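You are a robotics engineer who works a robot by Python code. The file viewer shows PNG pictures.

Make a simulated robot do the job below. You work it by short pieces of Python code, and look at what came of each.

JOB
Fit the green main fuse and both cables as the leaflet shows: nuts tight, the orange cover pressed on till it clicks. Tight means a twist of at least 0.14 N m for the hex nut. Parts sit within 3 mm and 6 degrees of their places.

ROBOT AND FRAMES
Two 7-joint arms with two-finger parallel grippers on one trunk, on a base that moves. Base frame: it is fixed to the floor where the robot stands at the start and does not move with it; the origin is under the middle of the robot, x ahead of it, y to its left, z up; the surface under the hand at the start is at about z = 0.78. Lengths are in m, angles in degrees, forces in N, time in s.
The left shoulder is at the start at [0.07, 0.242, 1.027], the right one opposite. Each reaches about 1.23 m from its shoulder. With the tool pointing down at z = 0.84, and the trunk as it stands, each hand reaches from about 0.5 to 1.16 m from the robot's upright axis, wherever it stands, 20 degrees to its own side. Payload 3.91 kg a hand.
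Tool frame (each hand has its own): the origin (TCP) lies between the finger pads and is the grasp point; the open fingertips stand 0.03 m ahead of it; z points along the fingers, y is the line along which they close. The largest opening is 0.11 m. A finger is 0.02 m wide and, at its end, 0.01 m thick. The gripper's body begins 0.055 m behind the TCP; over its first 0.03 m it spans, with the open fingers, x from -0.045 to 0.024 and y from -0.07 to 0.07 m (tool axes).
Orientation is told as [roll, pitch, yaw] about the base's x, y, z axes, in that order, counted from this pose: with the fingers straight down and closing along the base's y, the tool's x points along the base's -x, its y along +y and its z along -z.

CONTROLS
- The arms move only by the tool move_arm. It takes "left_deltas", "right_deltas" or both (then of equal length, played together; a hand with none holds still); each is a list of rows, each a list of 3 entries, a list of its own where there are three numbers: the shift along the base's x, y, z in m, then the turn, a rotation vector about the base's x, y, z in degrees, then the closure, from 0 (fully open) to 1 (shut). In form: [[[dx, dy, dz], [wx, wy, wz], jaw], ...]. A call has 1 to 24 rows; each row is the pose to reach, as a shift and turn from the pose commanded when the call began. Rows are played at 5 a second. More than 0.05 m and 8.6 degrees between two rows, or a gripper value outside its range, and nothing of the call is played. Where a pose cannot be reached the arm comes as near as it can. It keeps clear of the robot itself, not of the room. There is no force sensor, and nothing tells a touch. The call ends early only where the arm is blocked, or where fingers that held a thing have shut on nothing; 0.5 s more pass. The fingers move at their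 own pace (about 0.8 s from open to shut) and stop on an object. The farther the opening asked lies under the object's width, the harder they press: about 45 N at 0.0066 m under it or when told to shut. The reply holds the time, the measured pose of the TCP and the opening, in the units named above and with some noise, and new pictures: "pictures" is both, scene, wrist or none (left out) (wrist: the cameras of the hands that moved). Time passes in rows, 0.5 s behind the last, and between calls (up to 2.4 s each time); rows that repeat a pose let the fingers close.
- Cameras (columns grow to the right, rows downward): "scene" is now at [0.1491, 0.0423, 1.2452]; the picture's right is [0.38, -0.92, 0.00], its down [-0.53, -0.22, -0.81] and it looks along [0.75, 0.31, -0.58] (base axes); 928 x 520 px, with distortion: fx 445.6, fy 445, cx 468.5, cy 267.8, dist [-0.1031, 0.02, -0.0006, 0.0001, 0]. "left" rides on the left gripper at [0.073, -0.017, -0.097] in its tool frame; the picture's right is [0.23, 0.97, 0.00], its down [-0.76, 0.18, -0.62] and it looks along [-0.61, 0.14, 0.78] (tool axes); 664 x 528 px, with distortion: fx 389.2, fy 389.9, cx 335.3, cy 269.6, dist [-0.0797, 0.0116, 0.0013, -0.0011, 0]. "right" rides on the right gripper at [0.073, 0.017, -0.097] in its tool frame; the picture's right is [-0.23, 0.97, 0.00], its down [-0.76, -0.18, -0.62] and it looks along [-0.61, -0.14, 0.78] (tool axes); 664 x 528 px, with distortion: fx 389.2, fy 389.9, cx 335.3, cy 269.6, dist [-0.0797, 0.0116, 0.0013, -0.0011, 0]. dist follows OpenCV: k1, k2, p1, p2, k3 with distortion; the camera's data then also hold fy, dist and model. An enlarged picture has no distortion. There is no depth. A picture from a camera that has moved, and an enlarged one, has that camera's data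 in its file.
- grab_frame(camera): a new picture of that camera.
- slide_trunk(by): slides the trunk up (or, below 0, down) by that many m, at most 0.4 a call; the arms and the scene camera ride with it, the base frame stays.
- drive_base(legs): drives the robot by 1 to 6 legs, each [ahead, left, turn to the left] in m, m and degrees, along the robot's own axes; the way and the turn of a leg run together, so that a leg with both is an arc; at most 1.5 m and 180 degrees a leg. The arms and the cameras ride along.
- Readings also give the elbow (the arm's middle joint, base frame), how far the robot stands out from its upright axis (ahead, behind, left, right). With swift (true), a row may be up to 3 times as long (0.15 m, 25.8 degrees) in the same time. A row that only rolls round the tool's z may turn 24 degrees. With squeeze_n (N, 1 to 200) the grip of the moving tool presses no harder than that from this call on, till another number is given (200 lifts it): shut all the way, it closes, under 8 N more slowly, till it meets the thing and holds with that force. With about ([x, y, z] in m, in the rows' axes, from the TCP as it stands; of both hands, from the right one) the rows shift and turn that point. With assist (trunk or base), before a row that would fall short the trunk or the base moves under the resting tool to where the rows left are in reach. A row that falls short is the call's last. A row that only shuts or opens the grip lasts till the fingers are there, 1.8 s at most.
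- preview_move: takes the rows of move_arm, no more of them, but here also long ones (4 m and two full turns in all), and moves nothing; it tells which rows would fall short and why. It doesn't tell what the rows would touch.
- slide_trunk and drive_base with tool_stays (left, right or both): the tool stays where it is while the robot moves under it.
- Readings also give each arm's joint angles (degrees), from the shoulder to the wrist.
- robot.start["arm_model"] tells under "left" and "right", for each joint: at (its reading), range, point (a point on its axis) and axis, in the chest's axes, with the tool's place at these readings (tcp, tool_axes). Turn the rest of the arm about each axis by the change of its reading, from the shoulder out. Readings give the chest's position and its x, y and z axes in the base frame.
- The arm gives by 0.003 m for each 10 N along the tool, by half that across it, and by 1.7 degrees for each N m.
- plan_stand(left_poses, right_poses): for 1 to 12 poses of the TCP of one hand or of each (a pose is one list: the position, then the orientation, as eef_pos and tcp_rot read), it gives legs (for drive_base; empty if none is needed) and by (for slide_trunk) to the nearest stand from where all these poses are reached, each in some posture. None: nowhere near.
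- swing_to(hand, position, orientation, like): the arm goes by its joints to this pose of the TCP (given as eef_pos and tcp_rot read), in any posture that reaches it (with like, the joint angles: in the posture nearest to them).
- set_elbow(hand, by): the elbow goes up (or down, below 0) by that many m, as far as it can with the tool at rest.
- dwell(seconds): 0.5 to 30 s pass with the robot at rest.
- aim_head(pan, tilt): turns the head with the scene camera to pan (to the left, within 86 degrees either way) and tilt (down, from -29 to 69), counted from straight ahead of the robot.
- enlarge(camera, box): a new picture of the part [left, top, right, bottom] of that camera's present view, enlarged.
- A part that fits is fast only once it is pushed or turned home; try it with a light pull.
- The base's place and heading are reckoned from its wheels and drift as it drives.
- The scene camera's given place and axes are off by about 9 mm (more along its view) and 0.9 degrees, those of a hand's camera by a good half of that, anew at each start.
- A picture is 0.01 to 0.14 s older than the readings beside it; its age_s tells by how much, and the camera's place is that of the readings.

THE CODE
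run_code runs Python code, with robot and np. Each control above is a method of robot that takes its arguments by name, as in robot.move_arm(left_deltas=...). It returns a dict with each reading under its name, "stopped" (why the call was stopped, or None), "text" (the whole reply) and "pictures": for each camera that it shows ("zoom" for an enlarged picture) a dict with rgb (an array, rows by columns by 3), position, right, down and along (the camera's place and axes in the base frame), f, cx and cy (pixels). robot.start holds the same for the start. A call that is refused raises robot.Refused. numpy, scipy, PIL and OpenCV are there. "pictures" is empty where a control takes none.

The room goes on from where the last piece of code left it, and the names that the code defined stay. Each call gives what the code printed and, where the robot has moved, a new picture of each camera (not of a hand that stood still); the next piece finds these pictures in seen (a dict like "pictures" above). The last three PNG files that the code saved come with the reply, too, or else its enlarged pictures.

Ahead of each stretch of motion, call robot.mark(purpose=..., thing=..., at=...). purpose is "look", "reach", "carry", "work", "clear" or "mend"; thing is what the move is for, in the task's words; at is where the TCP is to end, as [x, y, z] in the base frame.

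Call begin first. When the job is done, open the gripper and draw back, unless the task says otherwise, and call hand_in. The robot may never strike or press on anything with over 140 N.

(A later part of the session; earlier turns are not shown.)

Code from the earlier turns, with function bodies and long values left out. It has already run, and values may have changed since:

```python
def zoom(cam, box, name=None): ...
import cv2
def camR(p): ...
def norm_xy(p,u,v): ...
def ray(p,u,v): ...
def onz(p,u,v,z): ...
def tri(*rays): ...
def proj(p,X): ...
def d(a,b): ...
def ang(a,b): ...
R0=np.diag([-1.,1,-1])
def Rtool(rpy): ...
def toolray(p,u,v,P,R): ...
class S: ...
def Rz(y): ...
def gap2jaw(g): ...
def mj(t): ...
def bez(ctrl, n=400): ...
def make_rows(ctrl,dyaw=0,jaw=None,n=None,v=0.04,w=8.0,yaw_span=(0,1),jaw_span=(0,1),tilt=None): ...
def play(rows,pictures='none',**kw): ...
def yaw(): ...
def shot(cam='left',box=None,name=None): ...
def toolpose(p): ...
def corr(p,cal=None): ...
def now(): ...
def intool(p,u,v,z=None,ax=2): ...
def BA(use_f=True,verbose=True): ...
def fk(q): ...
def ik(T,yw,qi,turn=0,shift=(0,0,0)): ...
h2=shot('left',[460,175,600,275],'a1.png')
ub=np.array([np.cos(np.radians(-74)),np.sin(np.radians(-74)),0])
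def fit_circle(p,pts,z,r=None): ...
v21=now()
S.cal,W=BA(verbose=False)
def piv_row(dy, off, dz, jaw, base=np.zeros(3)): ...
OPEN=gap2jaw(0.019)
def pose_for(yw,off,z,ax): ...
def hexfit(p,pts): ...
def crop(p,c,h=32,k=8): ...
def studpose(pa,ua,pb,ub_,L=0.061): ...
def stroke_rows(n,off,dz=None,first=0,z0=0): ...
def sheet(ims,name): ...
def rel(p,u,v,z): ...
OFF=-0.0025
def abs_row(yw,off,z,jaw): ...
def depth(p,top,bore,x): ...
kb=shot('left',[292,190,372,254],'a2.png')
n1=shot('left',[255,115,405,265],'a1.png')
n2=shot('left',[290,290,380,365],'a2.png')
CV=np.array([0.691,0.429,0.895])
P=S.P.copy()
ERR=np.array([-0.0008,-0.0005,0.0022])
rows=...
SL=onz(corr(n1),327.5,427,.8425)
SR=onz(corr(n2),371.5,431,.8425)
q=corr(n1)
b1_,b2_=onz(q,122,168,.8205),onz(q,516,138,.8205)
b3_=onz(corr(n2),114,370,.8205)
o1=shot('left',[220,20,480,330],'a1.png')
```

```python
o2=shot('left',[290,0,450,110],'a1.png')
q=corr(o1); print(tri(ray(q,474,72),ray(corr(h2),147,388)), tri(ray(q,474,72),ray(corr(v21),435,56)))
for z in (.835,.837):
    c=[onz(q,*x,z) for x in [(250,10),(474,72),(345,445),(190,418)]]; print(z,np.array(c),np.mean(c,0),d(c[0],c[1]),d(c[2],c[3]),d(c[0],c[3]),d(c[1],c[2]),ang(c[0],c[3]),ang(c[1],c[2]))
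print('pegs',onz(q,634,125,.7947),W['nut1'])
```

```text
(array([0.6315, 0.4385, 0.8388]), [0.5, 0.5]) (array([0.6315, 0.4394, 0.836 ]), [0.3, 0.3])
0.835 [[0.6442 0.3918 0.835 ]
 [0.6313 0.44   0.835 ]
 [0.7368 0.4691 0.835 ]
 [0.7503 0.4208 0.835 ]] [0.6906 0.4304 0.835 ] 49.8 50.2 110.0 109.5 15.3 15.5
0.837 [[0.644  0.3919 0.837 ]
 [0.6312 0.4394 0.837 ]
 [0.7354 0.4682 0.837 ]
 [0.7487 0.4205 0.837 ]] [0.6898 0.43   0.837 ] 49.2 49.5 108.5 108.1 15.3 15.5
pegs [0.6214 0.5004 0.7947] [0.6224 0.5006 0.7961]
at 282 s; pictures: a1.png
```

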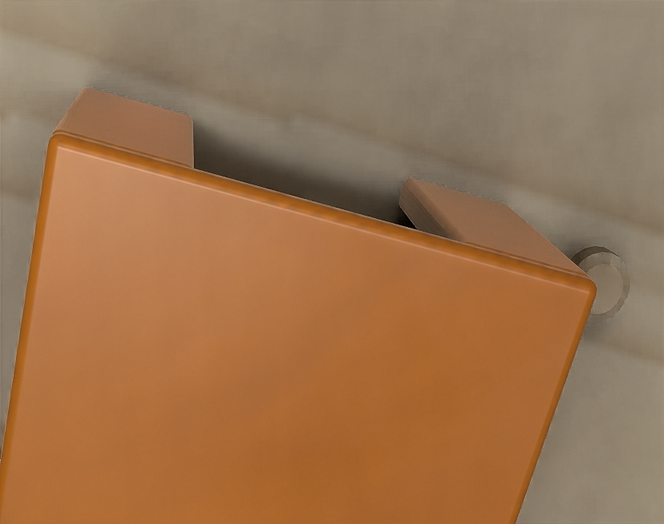

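```python
dl=np.array([0.6898,0.4300,0.8450])-S.Pm
rows=make_rows([S.P+dl],dyaw=0.6,jaw=gap2jaw(0.062),n=5)
r=play(rows); v50=now()
r=play([[[0,0,0],[0,0,0],1.0]],squeeze_n=45); v51=now()
o3=shot('left',[280,0,500,170],'a1.png')
s35=shot('scene',[255,225,365,305],'a2.png')
```

```text
t 282.9 rows 5 stop None | cmd [0.6907 0.4302 0.8412] [ 0.   0.  15.6] | err mm [-0.3  0.7  1.6] rot [-0.1, 0.2, 15.2] gap 0.0634 
   q [-30.2, 104.4, 24.0, 116.9, 97.8, -78.0, 56.9] elbow [0.2905, 0.7274, 1.137] chest [0.0091, 0.0023, 1.0258]
meas [0.6889 0.4301 0.8439] [ 0.02  0.16 15.12] err mm [-1.8 -0.1  2.7]
t 284.2 rows 1 stop None | cmd [0.6907 0.4302 0.8412] [ 0.   0.  15.6] | err mm [0.1 0.5 1.7] rot [-0.1, 0.2, 15.5] gap 0.0482 
   q [-30.2, 104.4, 23.9, 116.9, 97.8, -77.9, 57.3] elbow [0.2905, 0.7274, 1.137] chest [0.0092, 0.0022, 1.0258]
meas [0.6908 0.4303 0.8426] [ 0.02  0.16 15.59] err mm [0.1 0.1 1.4]
at 284 s; pictures: scene, left, a1.png, a2.png
```

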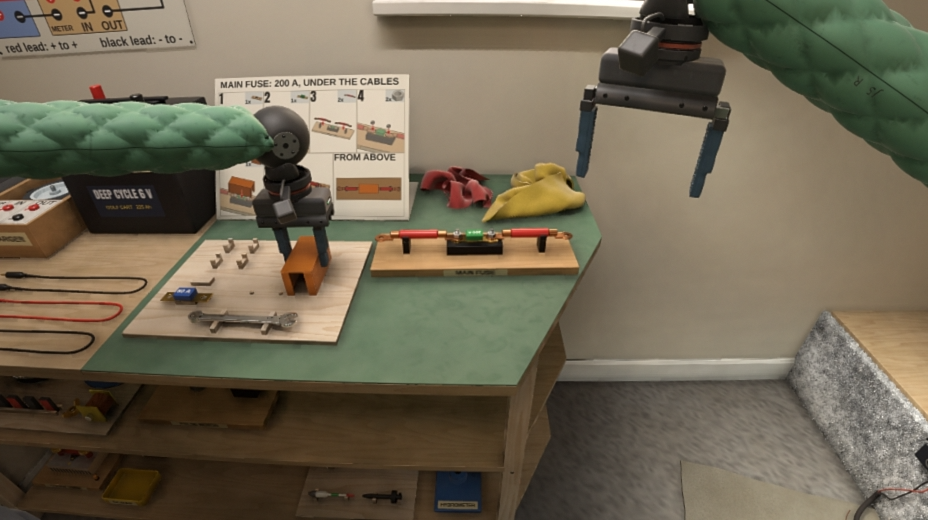

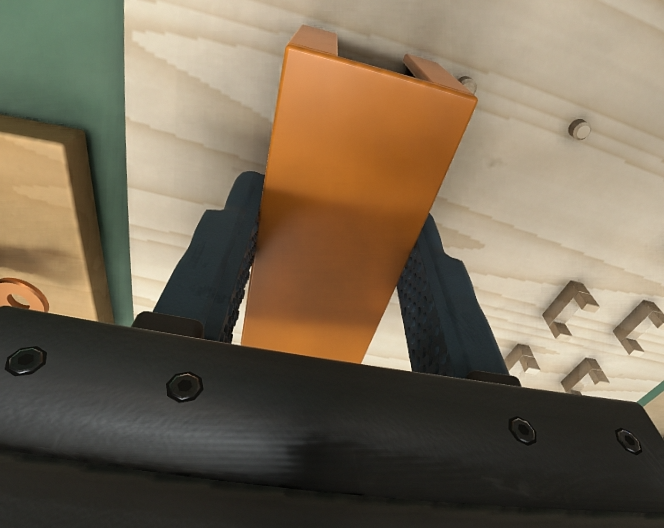

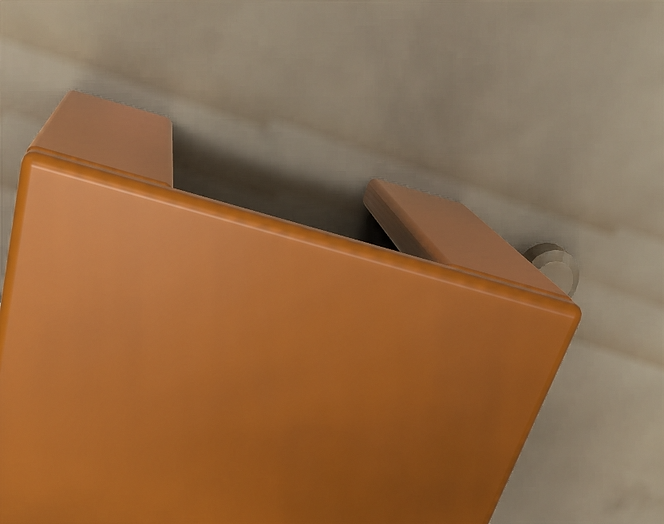

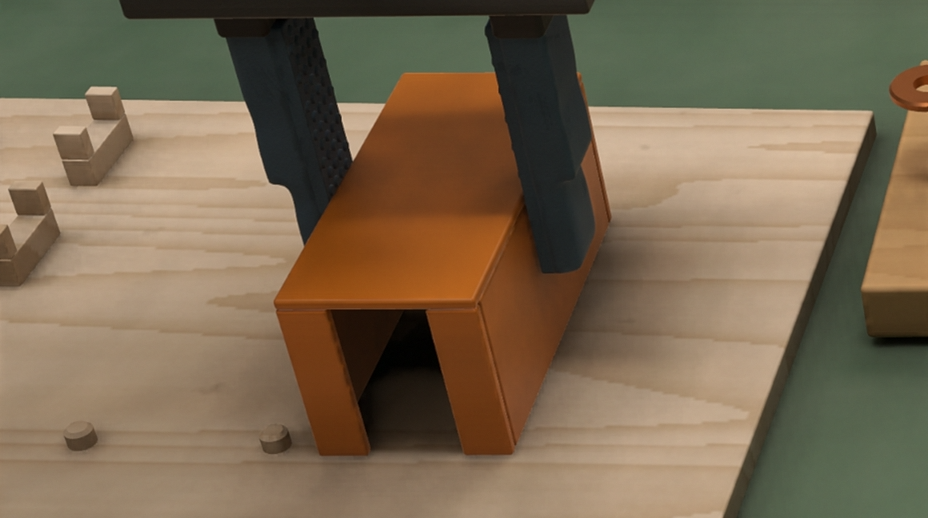

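```python
zb_=0.0538
cb=[intool(o3,*x,zb_) for x in [(71,89),(172,117),(372,177),(461,201)]]; print(np.array(cb))
ct=[intool(o3,*x,0.0068) for x in [(23,151),(583,305)]]+[intool(v51,*x,0.0068) for x in [(241,345),(361,362)]]; print(np.array(ct))
BC=(SL+SR)/2; cx_=np.mean([c[0] for c in cb])-0.0541; print(BC,cx_)
T=pose_for(-74.2,cx_,0.906,BC)
robot.mark(purpose="carry",thing="orange cover",at=[float(T[0]),float(T[1]),0.856])
P=S.P.copy(); ERR=np.array([-0.0010,0.0,0.0022])
rows=make_rows([P+[0,0,0.05],P+[0.004,-0.008,0.09],[0.76,0.30,0.945],T-ERR+[-0.006,0.012,0.03],T-ERR],dyaw=-74.0-yaw(),yaw_span=(0.12,0.95),w=8.5)
print(len(rows),robot.preview_move(left_deltas=rows[:24])['text']); print(np.c_[np.array([x[0] for x in rows])+P,[x[1][2] for x in rows]])
r=play(rows); v52=now()
o4=shot('left',[280,0,500,170],'a1.png')
s36=shot('scene',[425,185,525,265],'a2.png'); rr1=shot('right',[535,120,664,240],'a3.png')
```

```text
[[ 0.055  -0.0236  0.0538]
 [ 0.055  -0.0118  0.0538]
 [ 0.0546  0.0127  0.0538]
 [ 0.0547  0.024   0.0538]]
[[ 0.0549 -0.0242  0.0068]
 [ 0.0548  0.0247  0.0068]
 [-0.0531 -0.0249  0.0068]
 [-0.052   0.0241  0.0068]]
[0.8259 0.1729 0.8425] 0.0007388723776473594
19 every row is in reach
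[[  0.6907   0.4302   0.8441  -0.    ]
 [  0.6908   0.4301   0.8525  -0.    ]
 [  0.691    0.4297   0.8658  -0.5433]
 [  0.6918   0.4282   0.8831  -2.9651]
 [  0.6945   0.423    0.9031  -7.0771]
 [  0.7019   0.4089   0.9204 -12.6051]
 [  0.7132   0.3876   0.9302 -19.2749]
 [  0.726    0.3637   0.9356 -26.8124]
 [  0.7394   0.3385   0.9385 -34.9435]
 [  0.753    0.3129   0.9398 -43.394 ]
 [  0.7664   0.2876   0.9398 -51.8897]
 [  0.7794   0.2632   0.939  -60.1565]
 [  0.7915   0.2402   0.9368 -67.9202]
 [  0.8025   0.2194   0.9333 -74.9067]
 [  0.812    0.2014   0.928  -80.8418]
 [  0.8194   0.1873   0.921  -85.4514]
 [  0.8242   0.178    0.9131 -88.4613]
 [  0.8265   0.1734   0.9064 -89.5973]
 [  0.8271   0.1722   0.9038 -89.6   ]]
t 288.5 rows 19 stop None | cmd [0.8271 0.1722 0.9038] [  0.   0. -74.] | err mm [-1.2  0.3  3.2] rot [0.0, 0.1, -73.8] gap 0.0482 
   q [-52.8, 135.7, 46.8, 101.7, 112.8, -71.1, -21.3] elbow [0.4982, 0.5322, 1.2522] chest [0.0104, -0.0001, 1.0256]
meas [0.826  0.1721 0.9073] [  0.01   0.01 -74.01] err mm [-1.2 -0.1  3.5]
at 288 s; pictures: scene, left, a1.png, a2.png, a3.png
```

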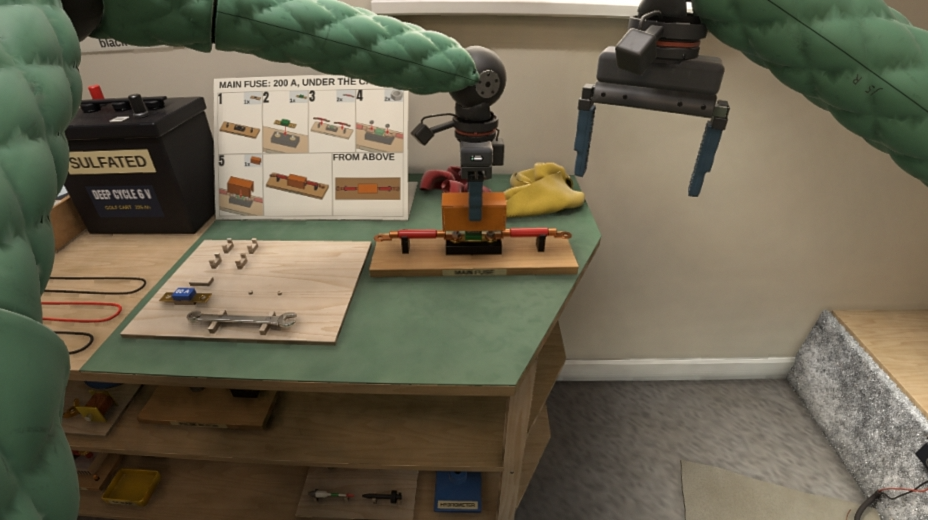

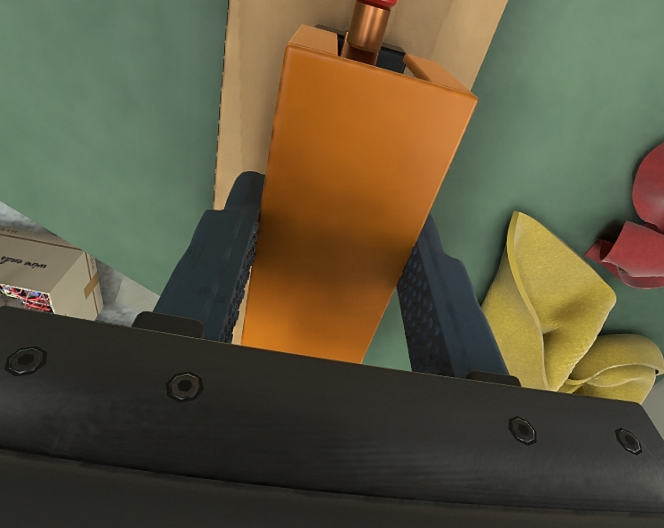

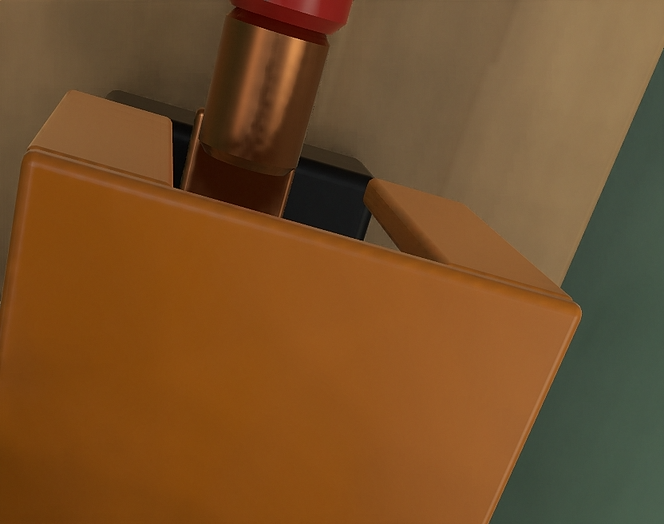

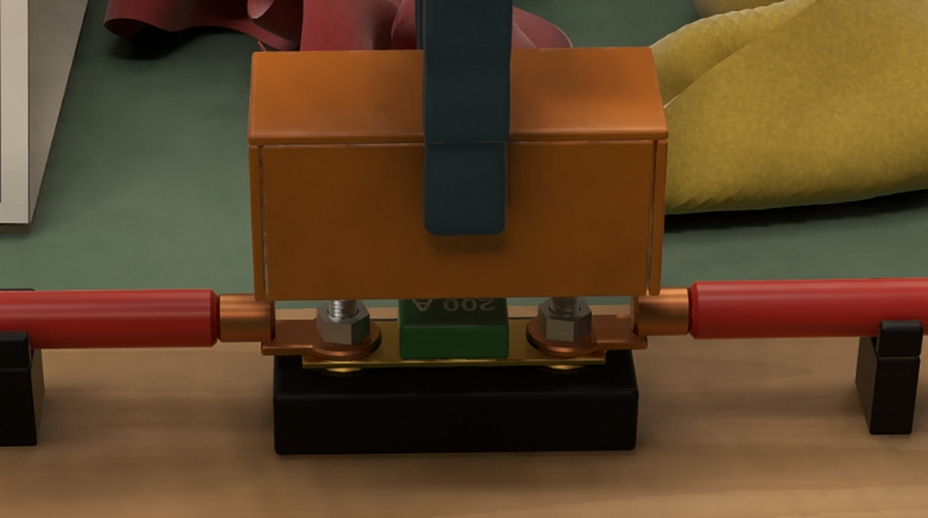

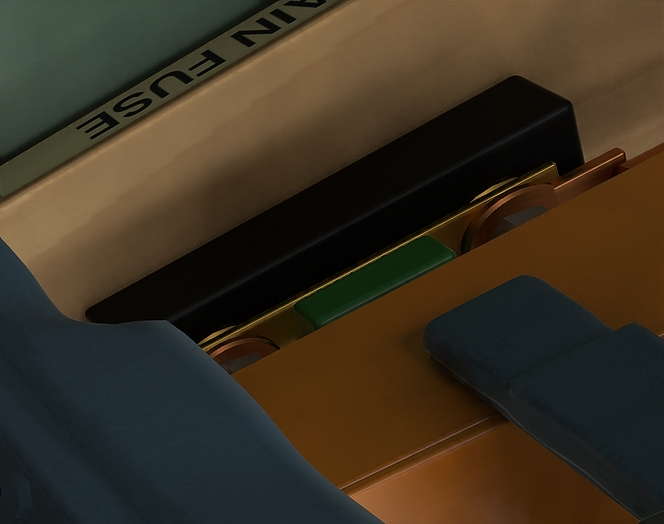

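```python
print('block bottom corners',rel(o4,114,88,.8015),rel(o4,365,159,.8015),'top right',rel(o4,376,178,.8205),rel(o4,364,240,.8205))
P,R=toolpose(o4); Rv=Rz(yaw()).as_matrix()@R0
print('cover bottom',[(Rv.T@R@intool(o4,*x,zb_)*1000).round(1) for x in [(70,89),(172,117),(372,177),(462,201)]])
print('board edge',rel(v52,228,0,.8015),rel(v52,217,205,.8015),rel(v52,507,0,.8015),rel(v52,470,84,.8015))
cc=[proj(s36,P+R@[x,-.0245,zb_]) for x in (.0548,-.0533)]; print(cc,'seen (256,301),(660,294)')
vb=np.array([-ub[1],ub[0],0]); bb=[proj(s36,np.r_[(BC+ub*s*.0495-vb*.0205)[:2],.8015]) for s in (-1,1)]; print(bb,'seen (275,455),(637,449)')
```

```text
block bottom corners [ 51.2 -19.8 105.8] [ 51.2  20.8 105.8] top right [51.1 19.7 86.8] [43.  20.8 86.8]
cover bottom [array([ 54.9, -23.7,  53.8]), array([ 55. , -11.8,  53.8]), array([54.6, 12.7, 53.8]), array([54.8, 24.1, 53.8])]
board edge [ 51.7 -59.9 105.8] [-52.8 -57.9 105.8] [ 81.4  59.1 105.8] [ 44.   57.8 105.8]
[array([244.9865, 289.2658]), array([650.1266, 280.152 ])] seen (256,301),(660,294)
[array([268.3599, 442.8764]), array([623.7611, 434.1969])] seen (275,455),(637,449)
at 288 s; pictures: none, as the robot has not moved
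```

```python
dl=Rv@np.array([0.0004,0.0002,0.0365])
rows=make_rows([S.P+dl*[1,1,.3],S.P+dl],dyaw=-0.15,n=7)
r=play(rows); v53=now()
o5=shot('left',[280,0,500,170],'a1.png')
s37=shot('scene',[425,185,525,265],'a2.png'); rr2=shot('right',[535,120,664,240],'a3.png')
```

```text
t 290.5 rows 7 stop None | cmd [0.8272 0.1727 0.8673] [  0.    0.  -74.1] | err mm [-1.1  0.1  1.1] rot [-0.2, 0.0, -74.2] gap 0.0482 
   q [-55.6, 135.6, 46.5, 102.0, 110.9, -68.8, -20.8] elbow [0.5089, 0.5293, 1.2347] chest [0.0108, 0.0005, 1.0256]
meas [0.8264 0.1718 0.8699] [ -0.21   0.09 -74.26] err mm [-0.8 -0.9  2.6]
at 290 s; pictures: scene, left, a1.png, a2.png, a3.png
```

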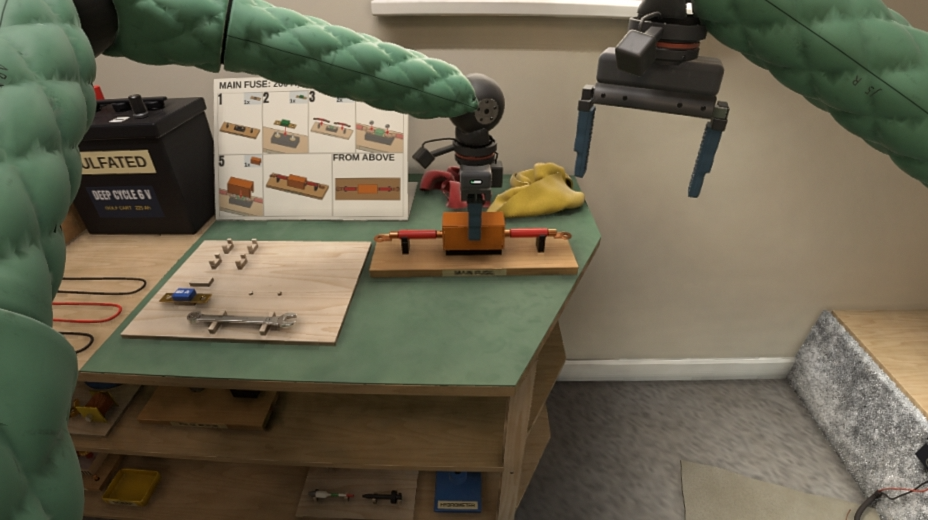

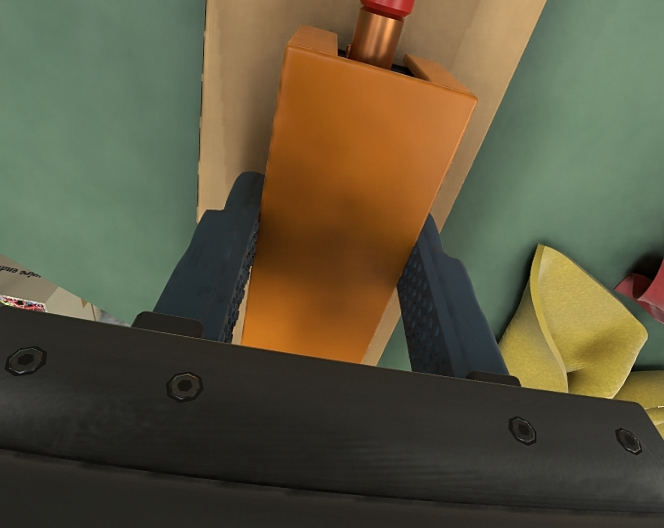

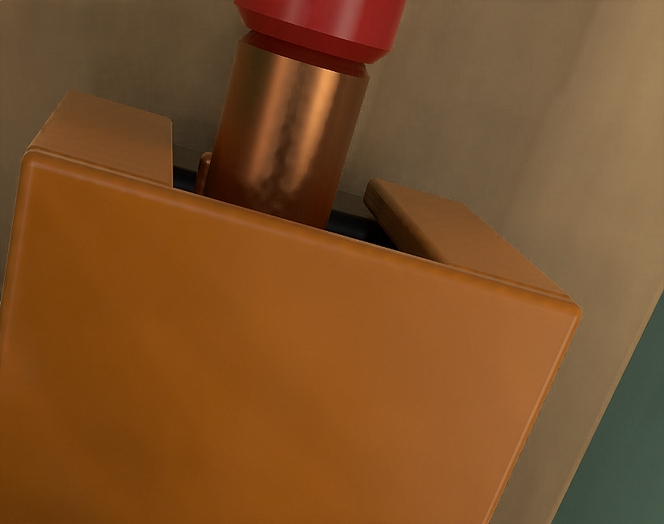

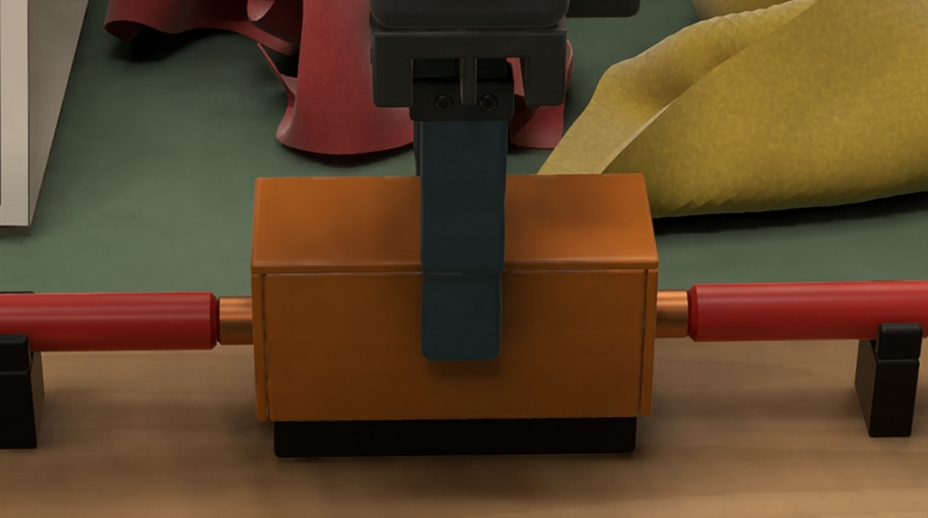

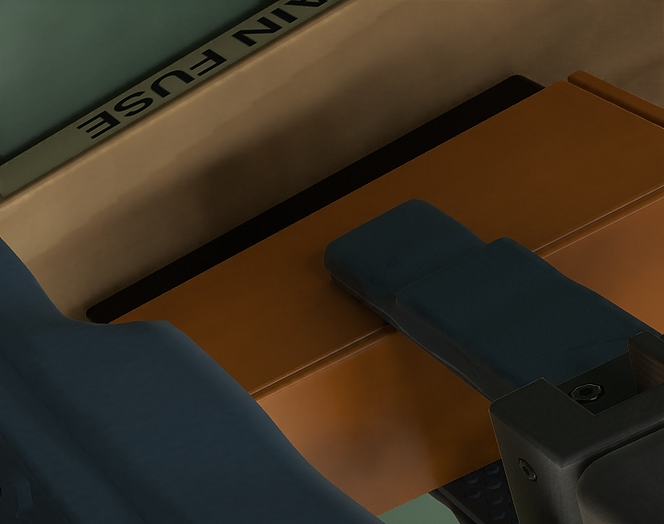

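```python
robot.mark(purpose="work",thing="orange cover",at=[0.826,0.172,0.855])
rows=[[[0,0,z],[0,0,0],1.0] for z in (-0.004,-0.009,-0.013,-0.016,-0.019,-0.021)]
r=play(rows); v54=now()
o6=shot('left',[280,0,500,170],'a1.png')
s38=shot('scene',[425,185,525,265],'a2.png'); rr3=shot('right',[535,120,664,240],'a3.png')
```

```text
t 291.9 rows 6 stop None | cmd [0.8272 0.1727 0.8463] [  0.    0.  -74.1] | err mm [-0.8  0.7  7.5] rot [-0.1, 0.3, -74.1] gap 0.0482 
   q [-56.5, 136.0, 46.0, 101.9, 110.1, -67.7, -20.5] elbow [0.5158, 0.5286, 1.2318] chest [0.0089, -0.0009, 1.0265]
meas [0.8273 0.1715 0.8538] [ -0.1    0.27 -74.25] err mm [ 0.1 -1.1  7.5]
at 292 s; pictures: scene, left, a1.png, a2.png, a3.png
```

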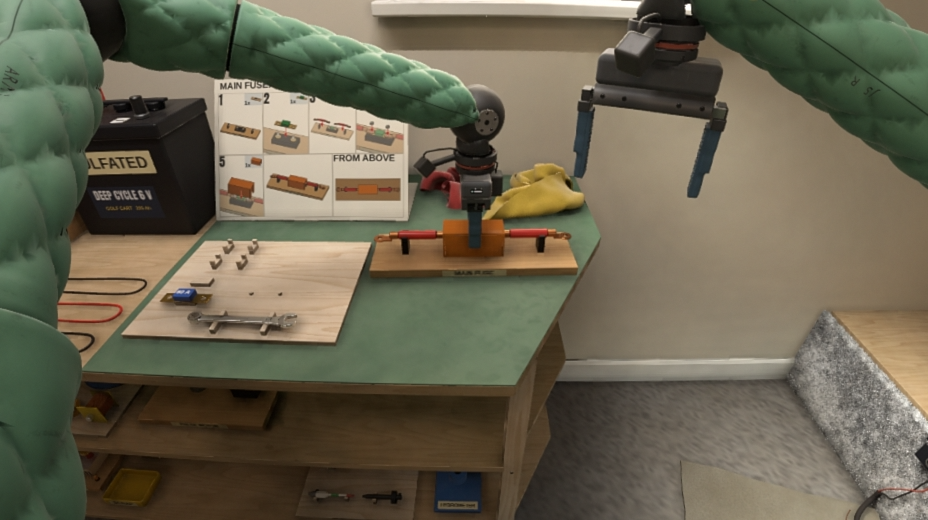

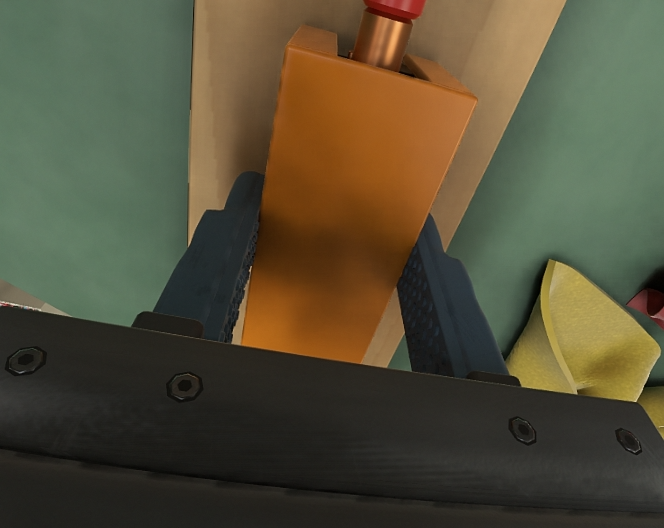

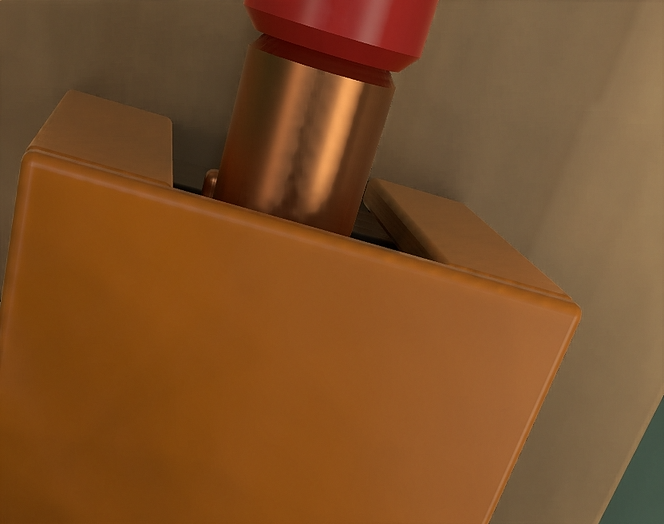

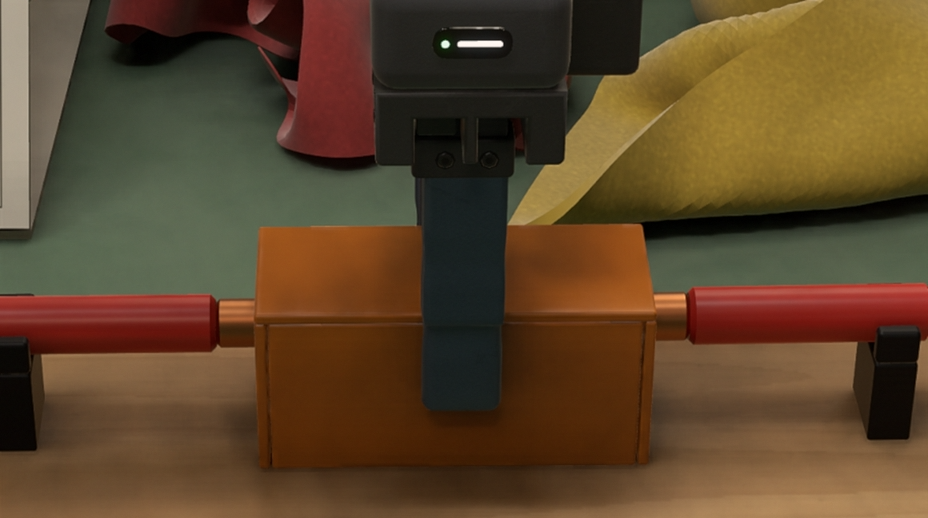

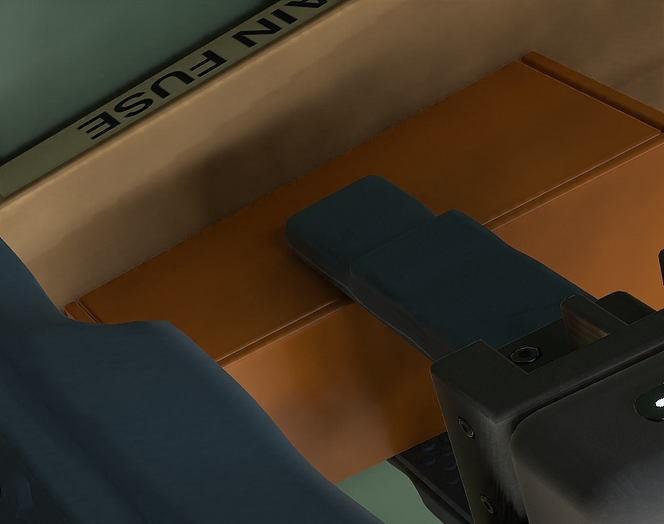

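```python
r=play([[[0,0,-0.002],[0,0,0],1.0],[[0,0,-0.004],[0,0,0],1.0]]); v55=now()
o7=shot('left',[280,0,500,170]); rr4=shot('right',[535,120,664,240])
dz=0.8545-S.P[2]
r=play([[[0,0,dz*k],[0,0,0],1.0] for k in (0.4,0.75,0.92,1.0)]); v56=now()
o8=shot('left',[280,0,500,170],'a1.png')
s39=shot('scene',[425,185,525,265],'a2.png'); rr5=shot('right',[535,120,664,240],'a3.png')
def shift(a,b,box):
    x0,y0,x1,y1=box; A=cv2.cvtColor(a['rgb'],cv2.COLOR_RGB2GRAY).astype('f4')[y0:y1,x0:x1]; B=cv2.cvtColor(b['rgb'],cv2.COLOR_RGB2GRAY).astype('f4')[y0:y1,x0:x1]
    M=np.eye(2,3,dtype='f4'); cc,M=cv2.findTransformECC(A,B,M,cv2.MOTION_TRANSLATION,(3,200,1e-6),None,5); return M[:,2].round(2)
for nm,b in (('firm',rr4),('pull',rr5)): print(nm,'cover',shift(rr3,b,(480,30,600,120)),'finger',shift(rr3,b,(270,160,440,290)),'board',shift(rr3,b,(60,20,280,160)))
```

```text
t 292.6 rows 2 stop None | cmd [0.8272 0.1727 0.8423] [  0.    0.  -74.1] | err mm [-0.8  0.7 11.5] rot [-0.1, 0.3, -74.1] gap 0.0482 
   q [-56.7, 136.0, 46.0, 101.8, 110.2, -67.7, -20.7] elbow [0.5149, 0.5255, 1.2297] chest [0.0083, -0.0, 1.0254]
meas [0.8273 0.1714 0.8538] [ -0.1    0.28 -74.26] err mm [ 0.1 -1.2 11.5]
t 293.5 rows 4 stop None | cmd [0.8272 0.1727 0.8545] [  0.    0.  -74.1] | err mm [-0.8  0.7 -0.7] rot [-0.1, 0.3, -74.1] gap 0.0482 
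   q [-56.3, 135.9, 45.8, 102.1, 110.2, -67.7, -20.5] elbow [0.5117, 0.5266, 1.2307] chest [0.0109, -0.0002, 1.0258]
meas [0.8274 0.1715 0.8538] [ -0.11   0.26 -74.26] err mm [ 0.1 -1.2 -0.7]
firm cover [-0.33  0.5 ] finger [-0.21  0.59] board [-0.21  0.49]
pull cover [ 3.42 -3.76] finger [ 2.91 -3.2 ] board [ 2.1  -3.41]
at 294 s; pictures: scene, a1.png, a2.png, a3.png
```

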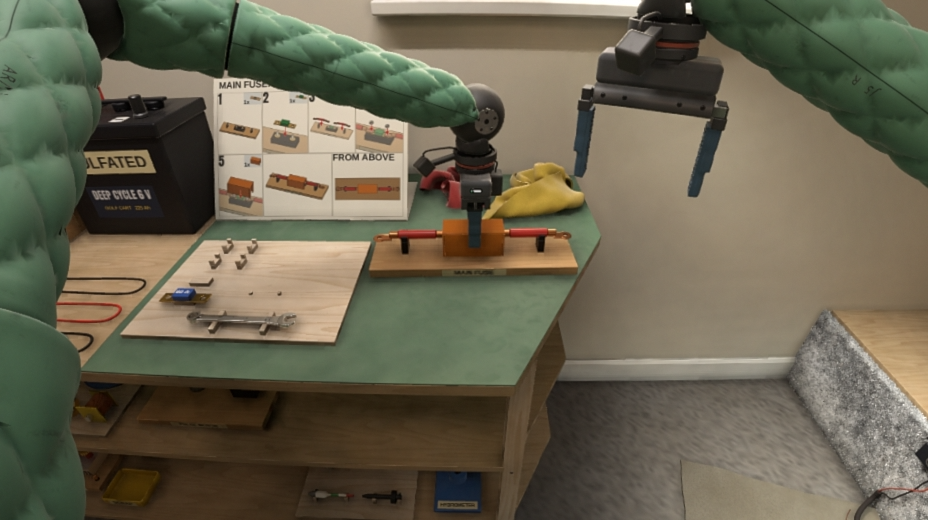

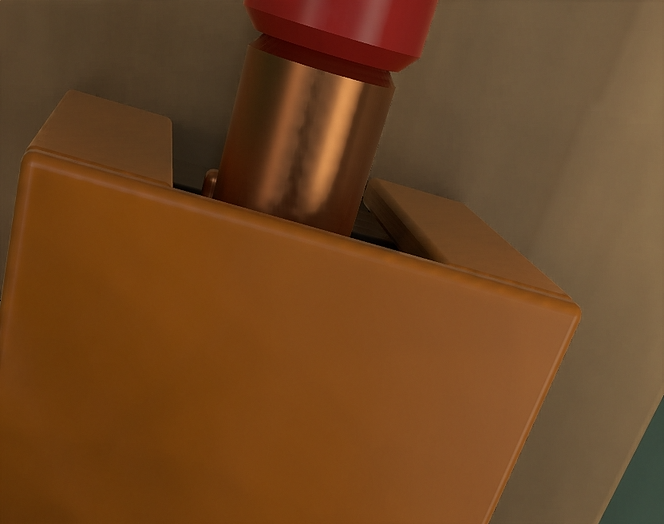

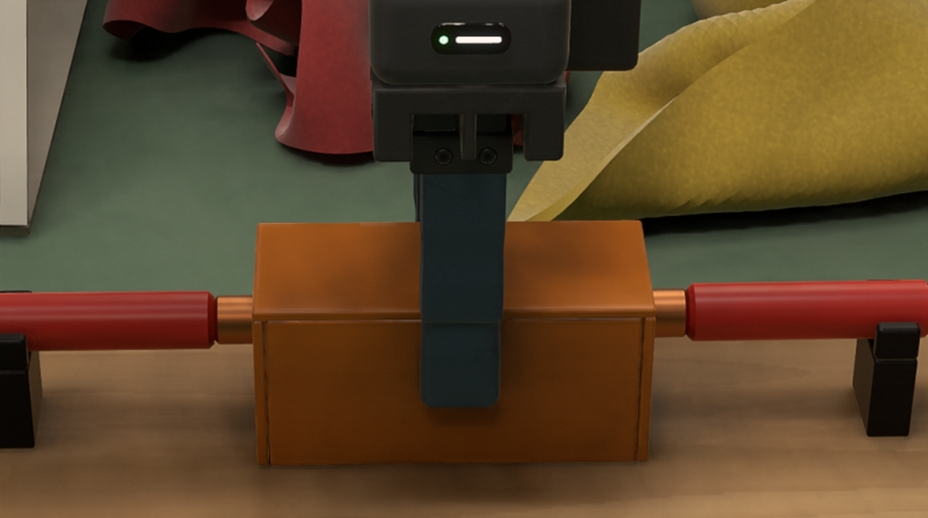

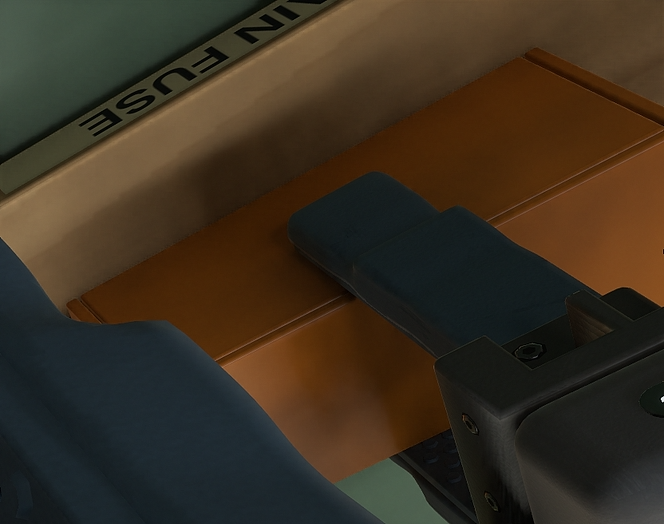

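```python
r=play([[[0,0,0.0015],[0,0,0],1.0]]); v57=now()
o9=shot('left',[280,0,500,170],'a1.png')
s40=shot('scene',[360,185,590,290],'a2.png'); rr6=shot('right',[535,120,664,240],'a3.png')
print('cover',shift(rr5,rr6,(480,30,600,120)),'finger',shift(rr5,rr6,(270,160,440,290)),'board',shift(rr5,rr6,(60,20,280,160)))
print('cable in hand cam',shift(o7,o9,(220,0,450,150)),'board edge',shift(o7,o9,(590,380,664,520)))
```

```text
t 294.0 rows 1 stop None | cmd [0.8272 0.1727 0.856 ] [  0.    0.  -74.1] | err mm [-0.3  1.6 -1.8] rot [0.0, 0.3, -74.4] gap 0.0482 
   q [-56.2, 135.8, 45.8, 102.2, 110.1, -67.7, -20.6] elbow [0.5079, 0.5294, 1.2289] chest [0.011, 0.0003, 1.0253]
meas [0.8273 0.1737 0.8588] [ -0.13   0.1  -74.39] err mm [0.  1.1 2.8]
cover [1.99 1.86] finger [7.55 4.7 ] board [ 3.31 -0.38]
cable in hand cam [-1.69 -5.99] board edge [-6.38 -1.16]
at 294 s; pictures: scene, left, a1.png, a2.png, a3.png
```

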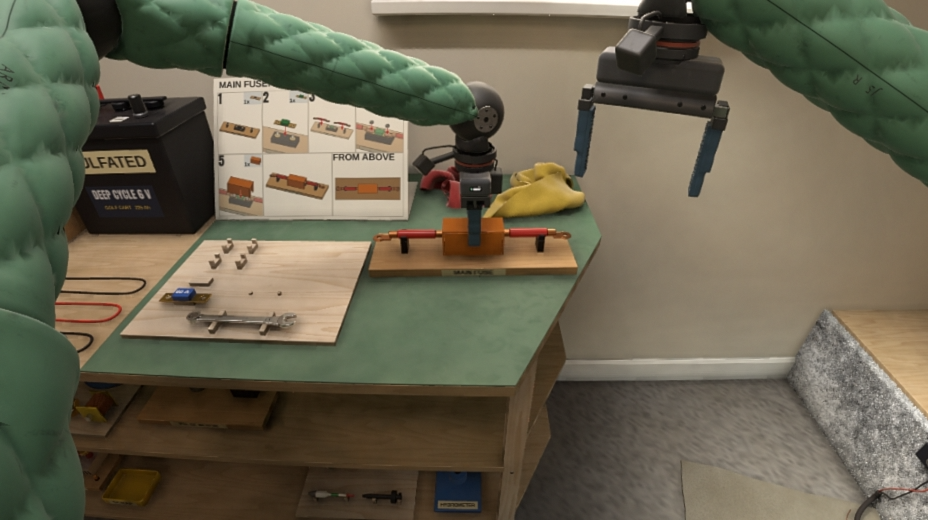

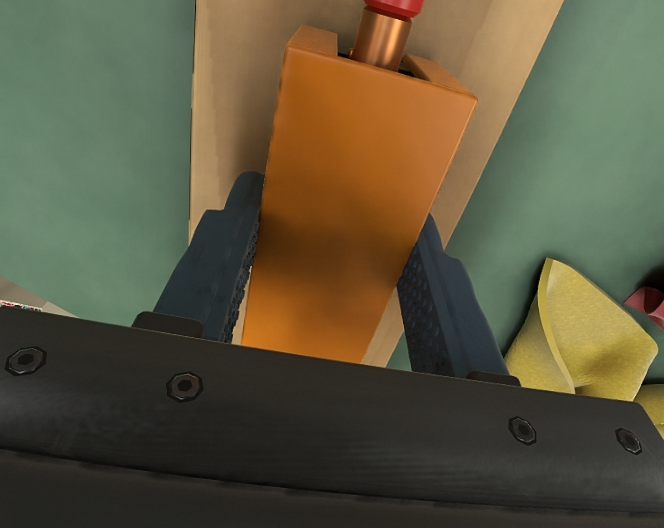

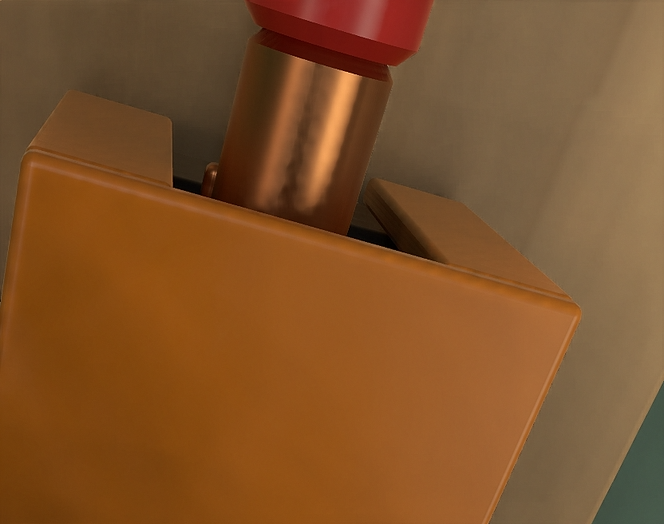

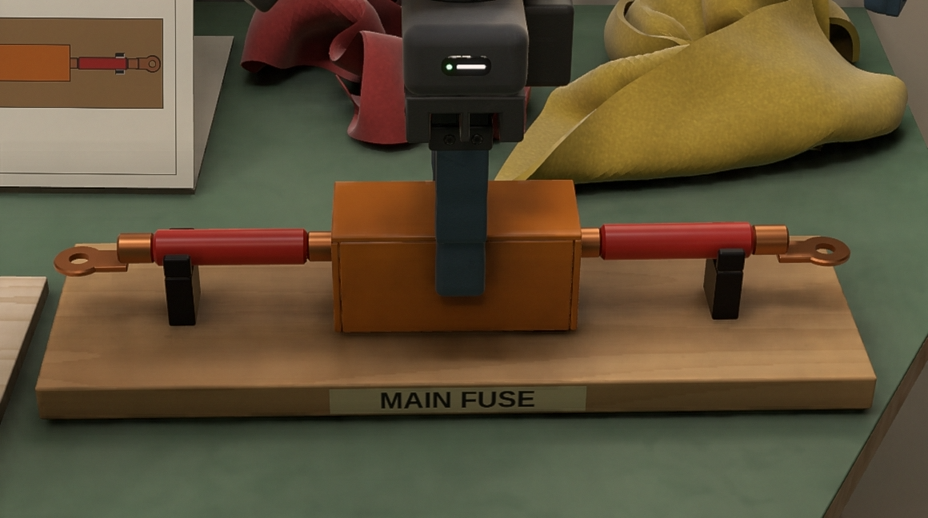

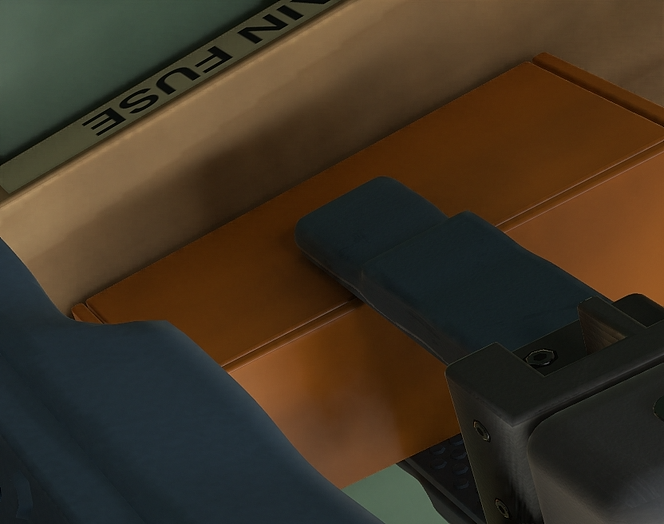

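```python
robot.mark(purpose="mend",thing="orange cover",at=[0.827,0.173,0.888])
rows=make_rows([S.P+[0,0,0.030]],n=5)
r=play(rows); v58=now()
o10=shot('left',[280,0,500,170],'a1.png')
s41=shot('scene',[425,185,525,265],'a2.png'); rr7=shot('right',[535,120,664,240],'a3.png')
```

```text
t 295.5 rows 5 stop None | cmd [0.8272 0.1727 0.886 ] [  0.    0.  -74.1] | err mm [-0.7  0.8  1.9] rot [-0.1, 0.0, -74.4] gap 0.0482 
   q [-54.1, 135.6, 46.5, 101.9, 111.9, -69.9, -21.4] elbow [0.5046, 0.5298, 1.2412] chest [0.0123, 0.0001, 1.0264]
meas [0.8278 0.1732 0.8873] [ -0.1    0.04 -74.48] err mm [0.5 0.5 1.3]
at 295 s; pictures: scene, left, a1.png, a2.png, a3.png
```

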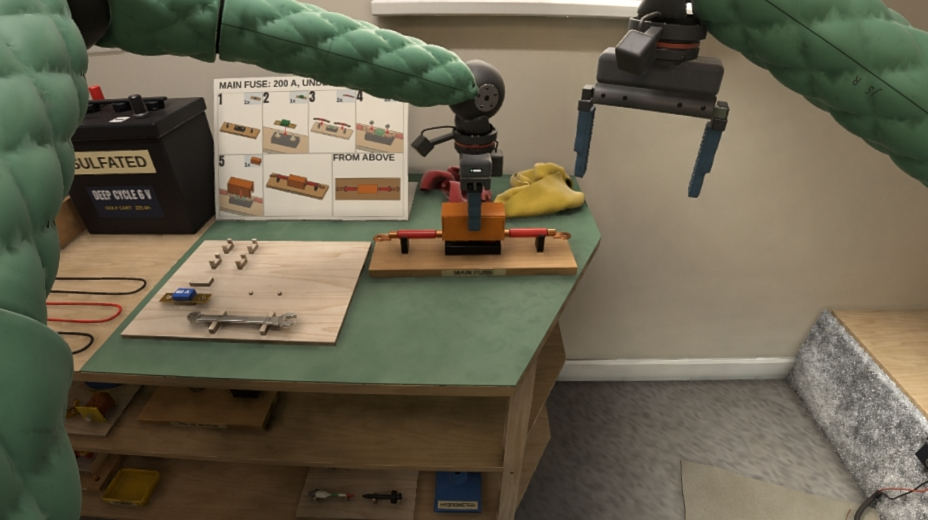

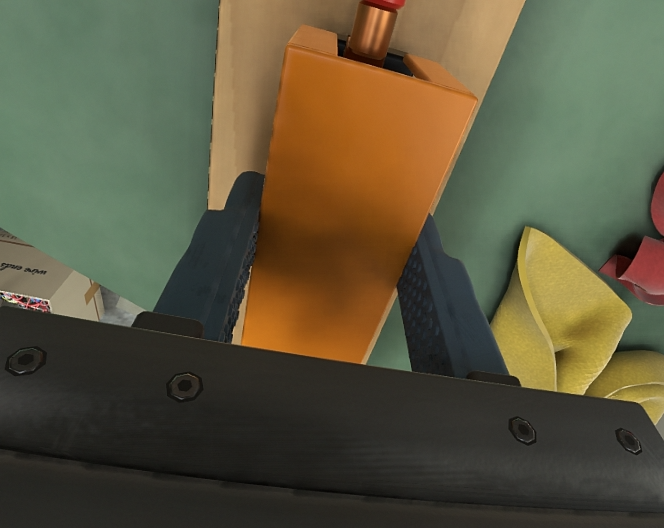

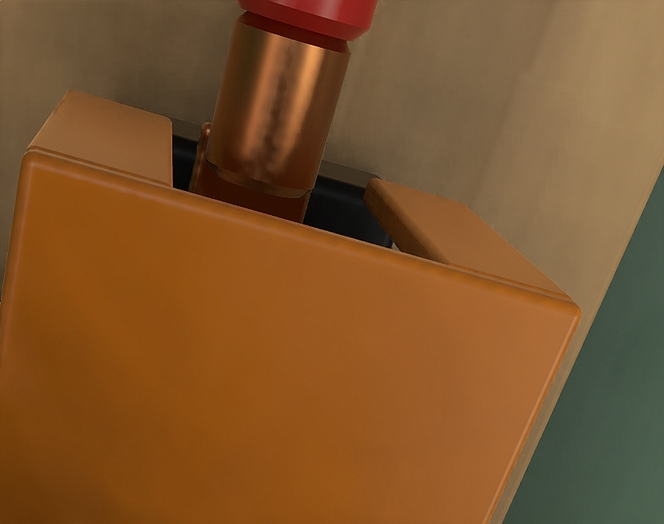

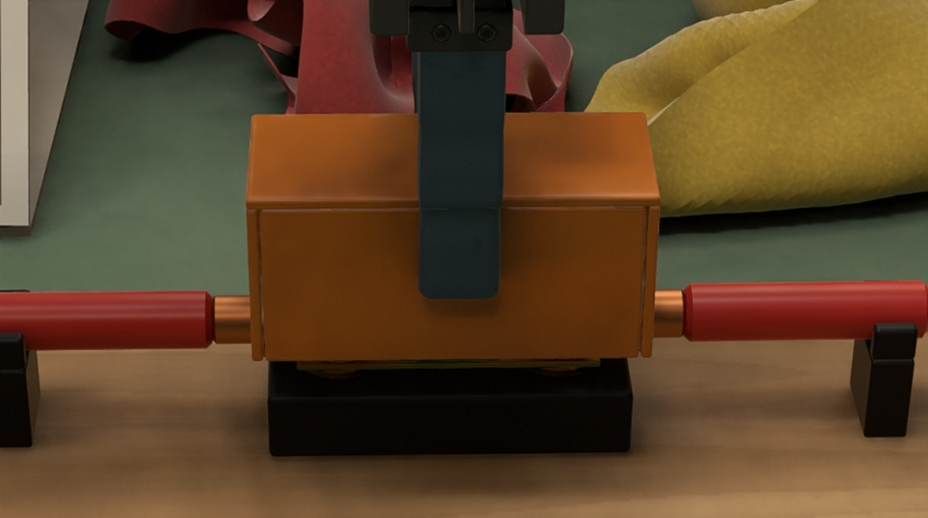

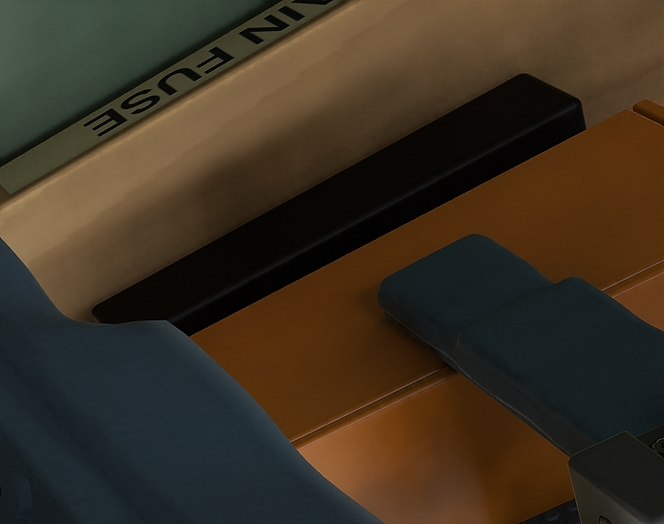

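```python
print('barrel now',rel(o10,243,14,.8335),rel(o10,350,48,.8335),'before',rel(o4,226,14,.8335),rel(o4,329,45,.8335),rel(o5,238,42,.8335),rel(o5,370,77,.8335))
dl=-ub*0.0009
rows=[[[float(dl[0]),float(dl[1]),z],[0,0,0],1.0] for z in (-0.003,-0.008,-0.013,-0.018,-0.024,-0.030,-0.035,-0.039,-0.042,-0.0437)]
r=play(rows[:4]); v59=now()
if S.err[2]<0.004:
    robot.mark(purpose="work",thing="orange cover",at=[0.827,0.173,0.854])
    r=play([[[0,0,z],[0,0,0],1.0] for z in (-0.005,-0.011,-0.016,-0.020,-0.0235,-0.0257)]); v60=now()
o11=shot('left',[280,0,500,170],'a1.png')
s42=shot('scene',[425,185,525,265],'a2.png'); rr8=shot('right',[535,120,664,240],'a3.png')
print('cable in hand cam vs first seating',shift(o7,o11,(220,0,450,150)),'board edge',shift(o7,o11,(590,380,664,520)))
```

```text
barrel now [66.3 -6.2 53.8] [66.   6.3 53.8] before [65.1 -7.4 73.8] [65.1  6.1 73.8] [64.5 -7.5 36.4] [64.8  6.1 36.4]
t 296.5 rows 4 stop None | cmd [0.827  0.1735 0.868 ] [  0.    0.  -74.1] | err mm [-0.3 -0.   2.6] rot [-0.2, 0.0, -74.3] gap 0.0482 
   q [-55.1, 135.7, 46.0, 102.1, 111.1, -68.6, -21.1] elbow [0.5054, 0.5304, 1.2373] chest [0.0125, 0.0002, 1.0264]
meas [0.8266 0.1737 0.8704] [ -0.1    0.06 -74.44] err mm [-0.4  0.2  2.4]
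t 298.0 rows 6 stop None | cmd [0.827  0.1735 0.8423] [  0.    0.  -74.1] | err mm [-0.3  0.9 12.2] rot [-0.1, 0.3, -74.4] gap 0.0482 
   q [-56.7, 135.9, 46.1, 101.8, 110.1, -67.8, -20.9] elbow [0.5112, 0.5252, 1.2282] chest [0.0085, -0.0004, 1.0276]
meas [0.8265 0.1725 0.8561] [ -0.04   0.25 -74.4 ] err mm [-0.4 -1.  13.8]
cable in hand cam vs first seating [-0.02 -0.05] board edge [-0.2   0.29]
at 298 s; pictures: scene, left, a1.png, a2.png, a3.png
```

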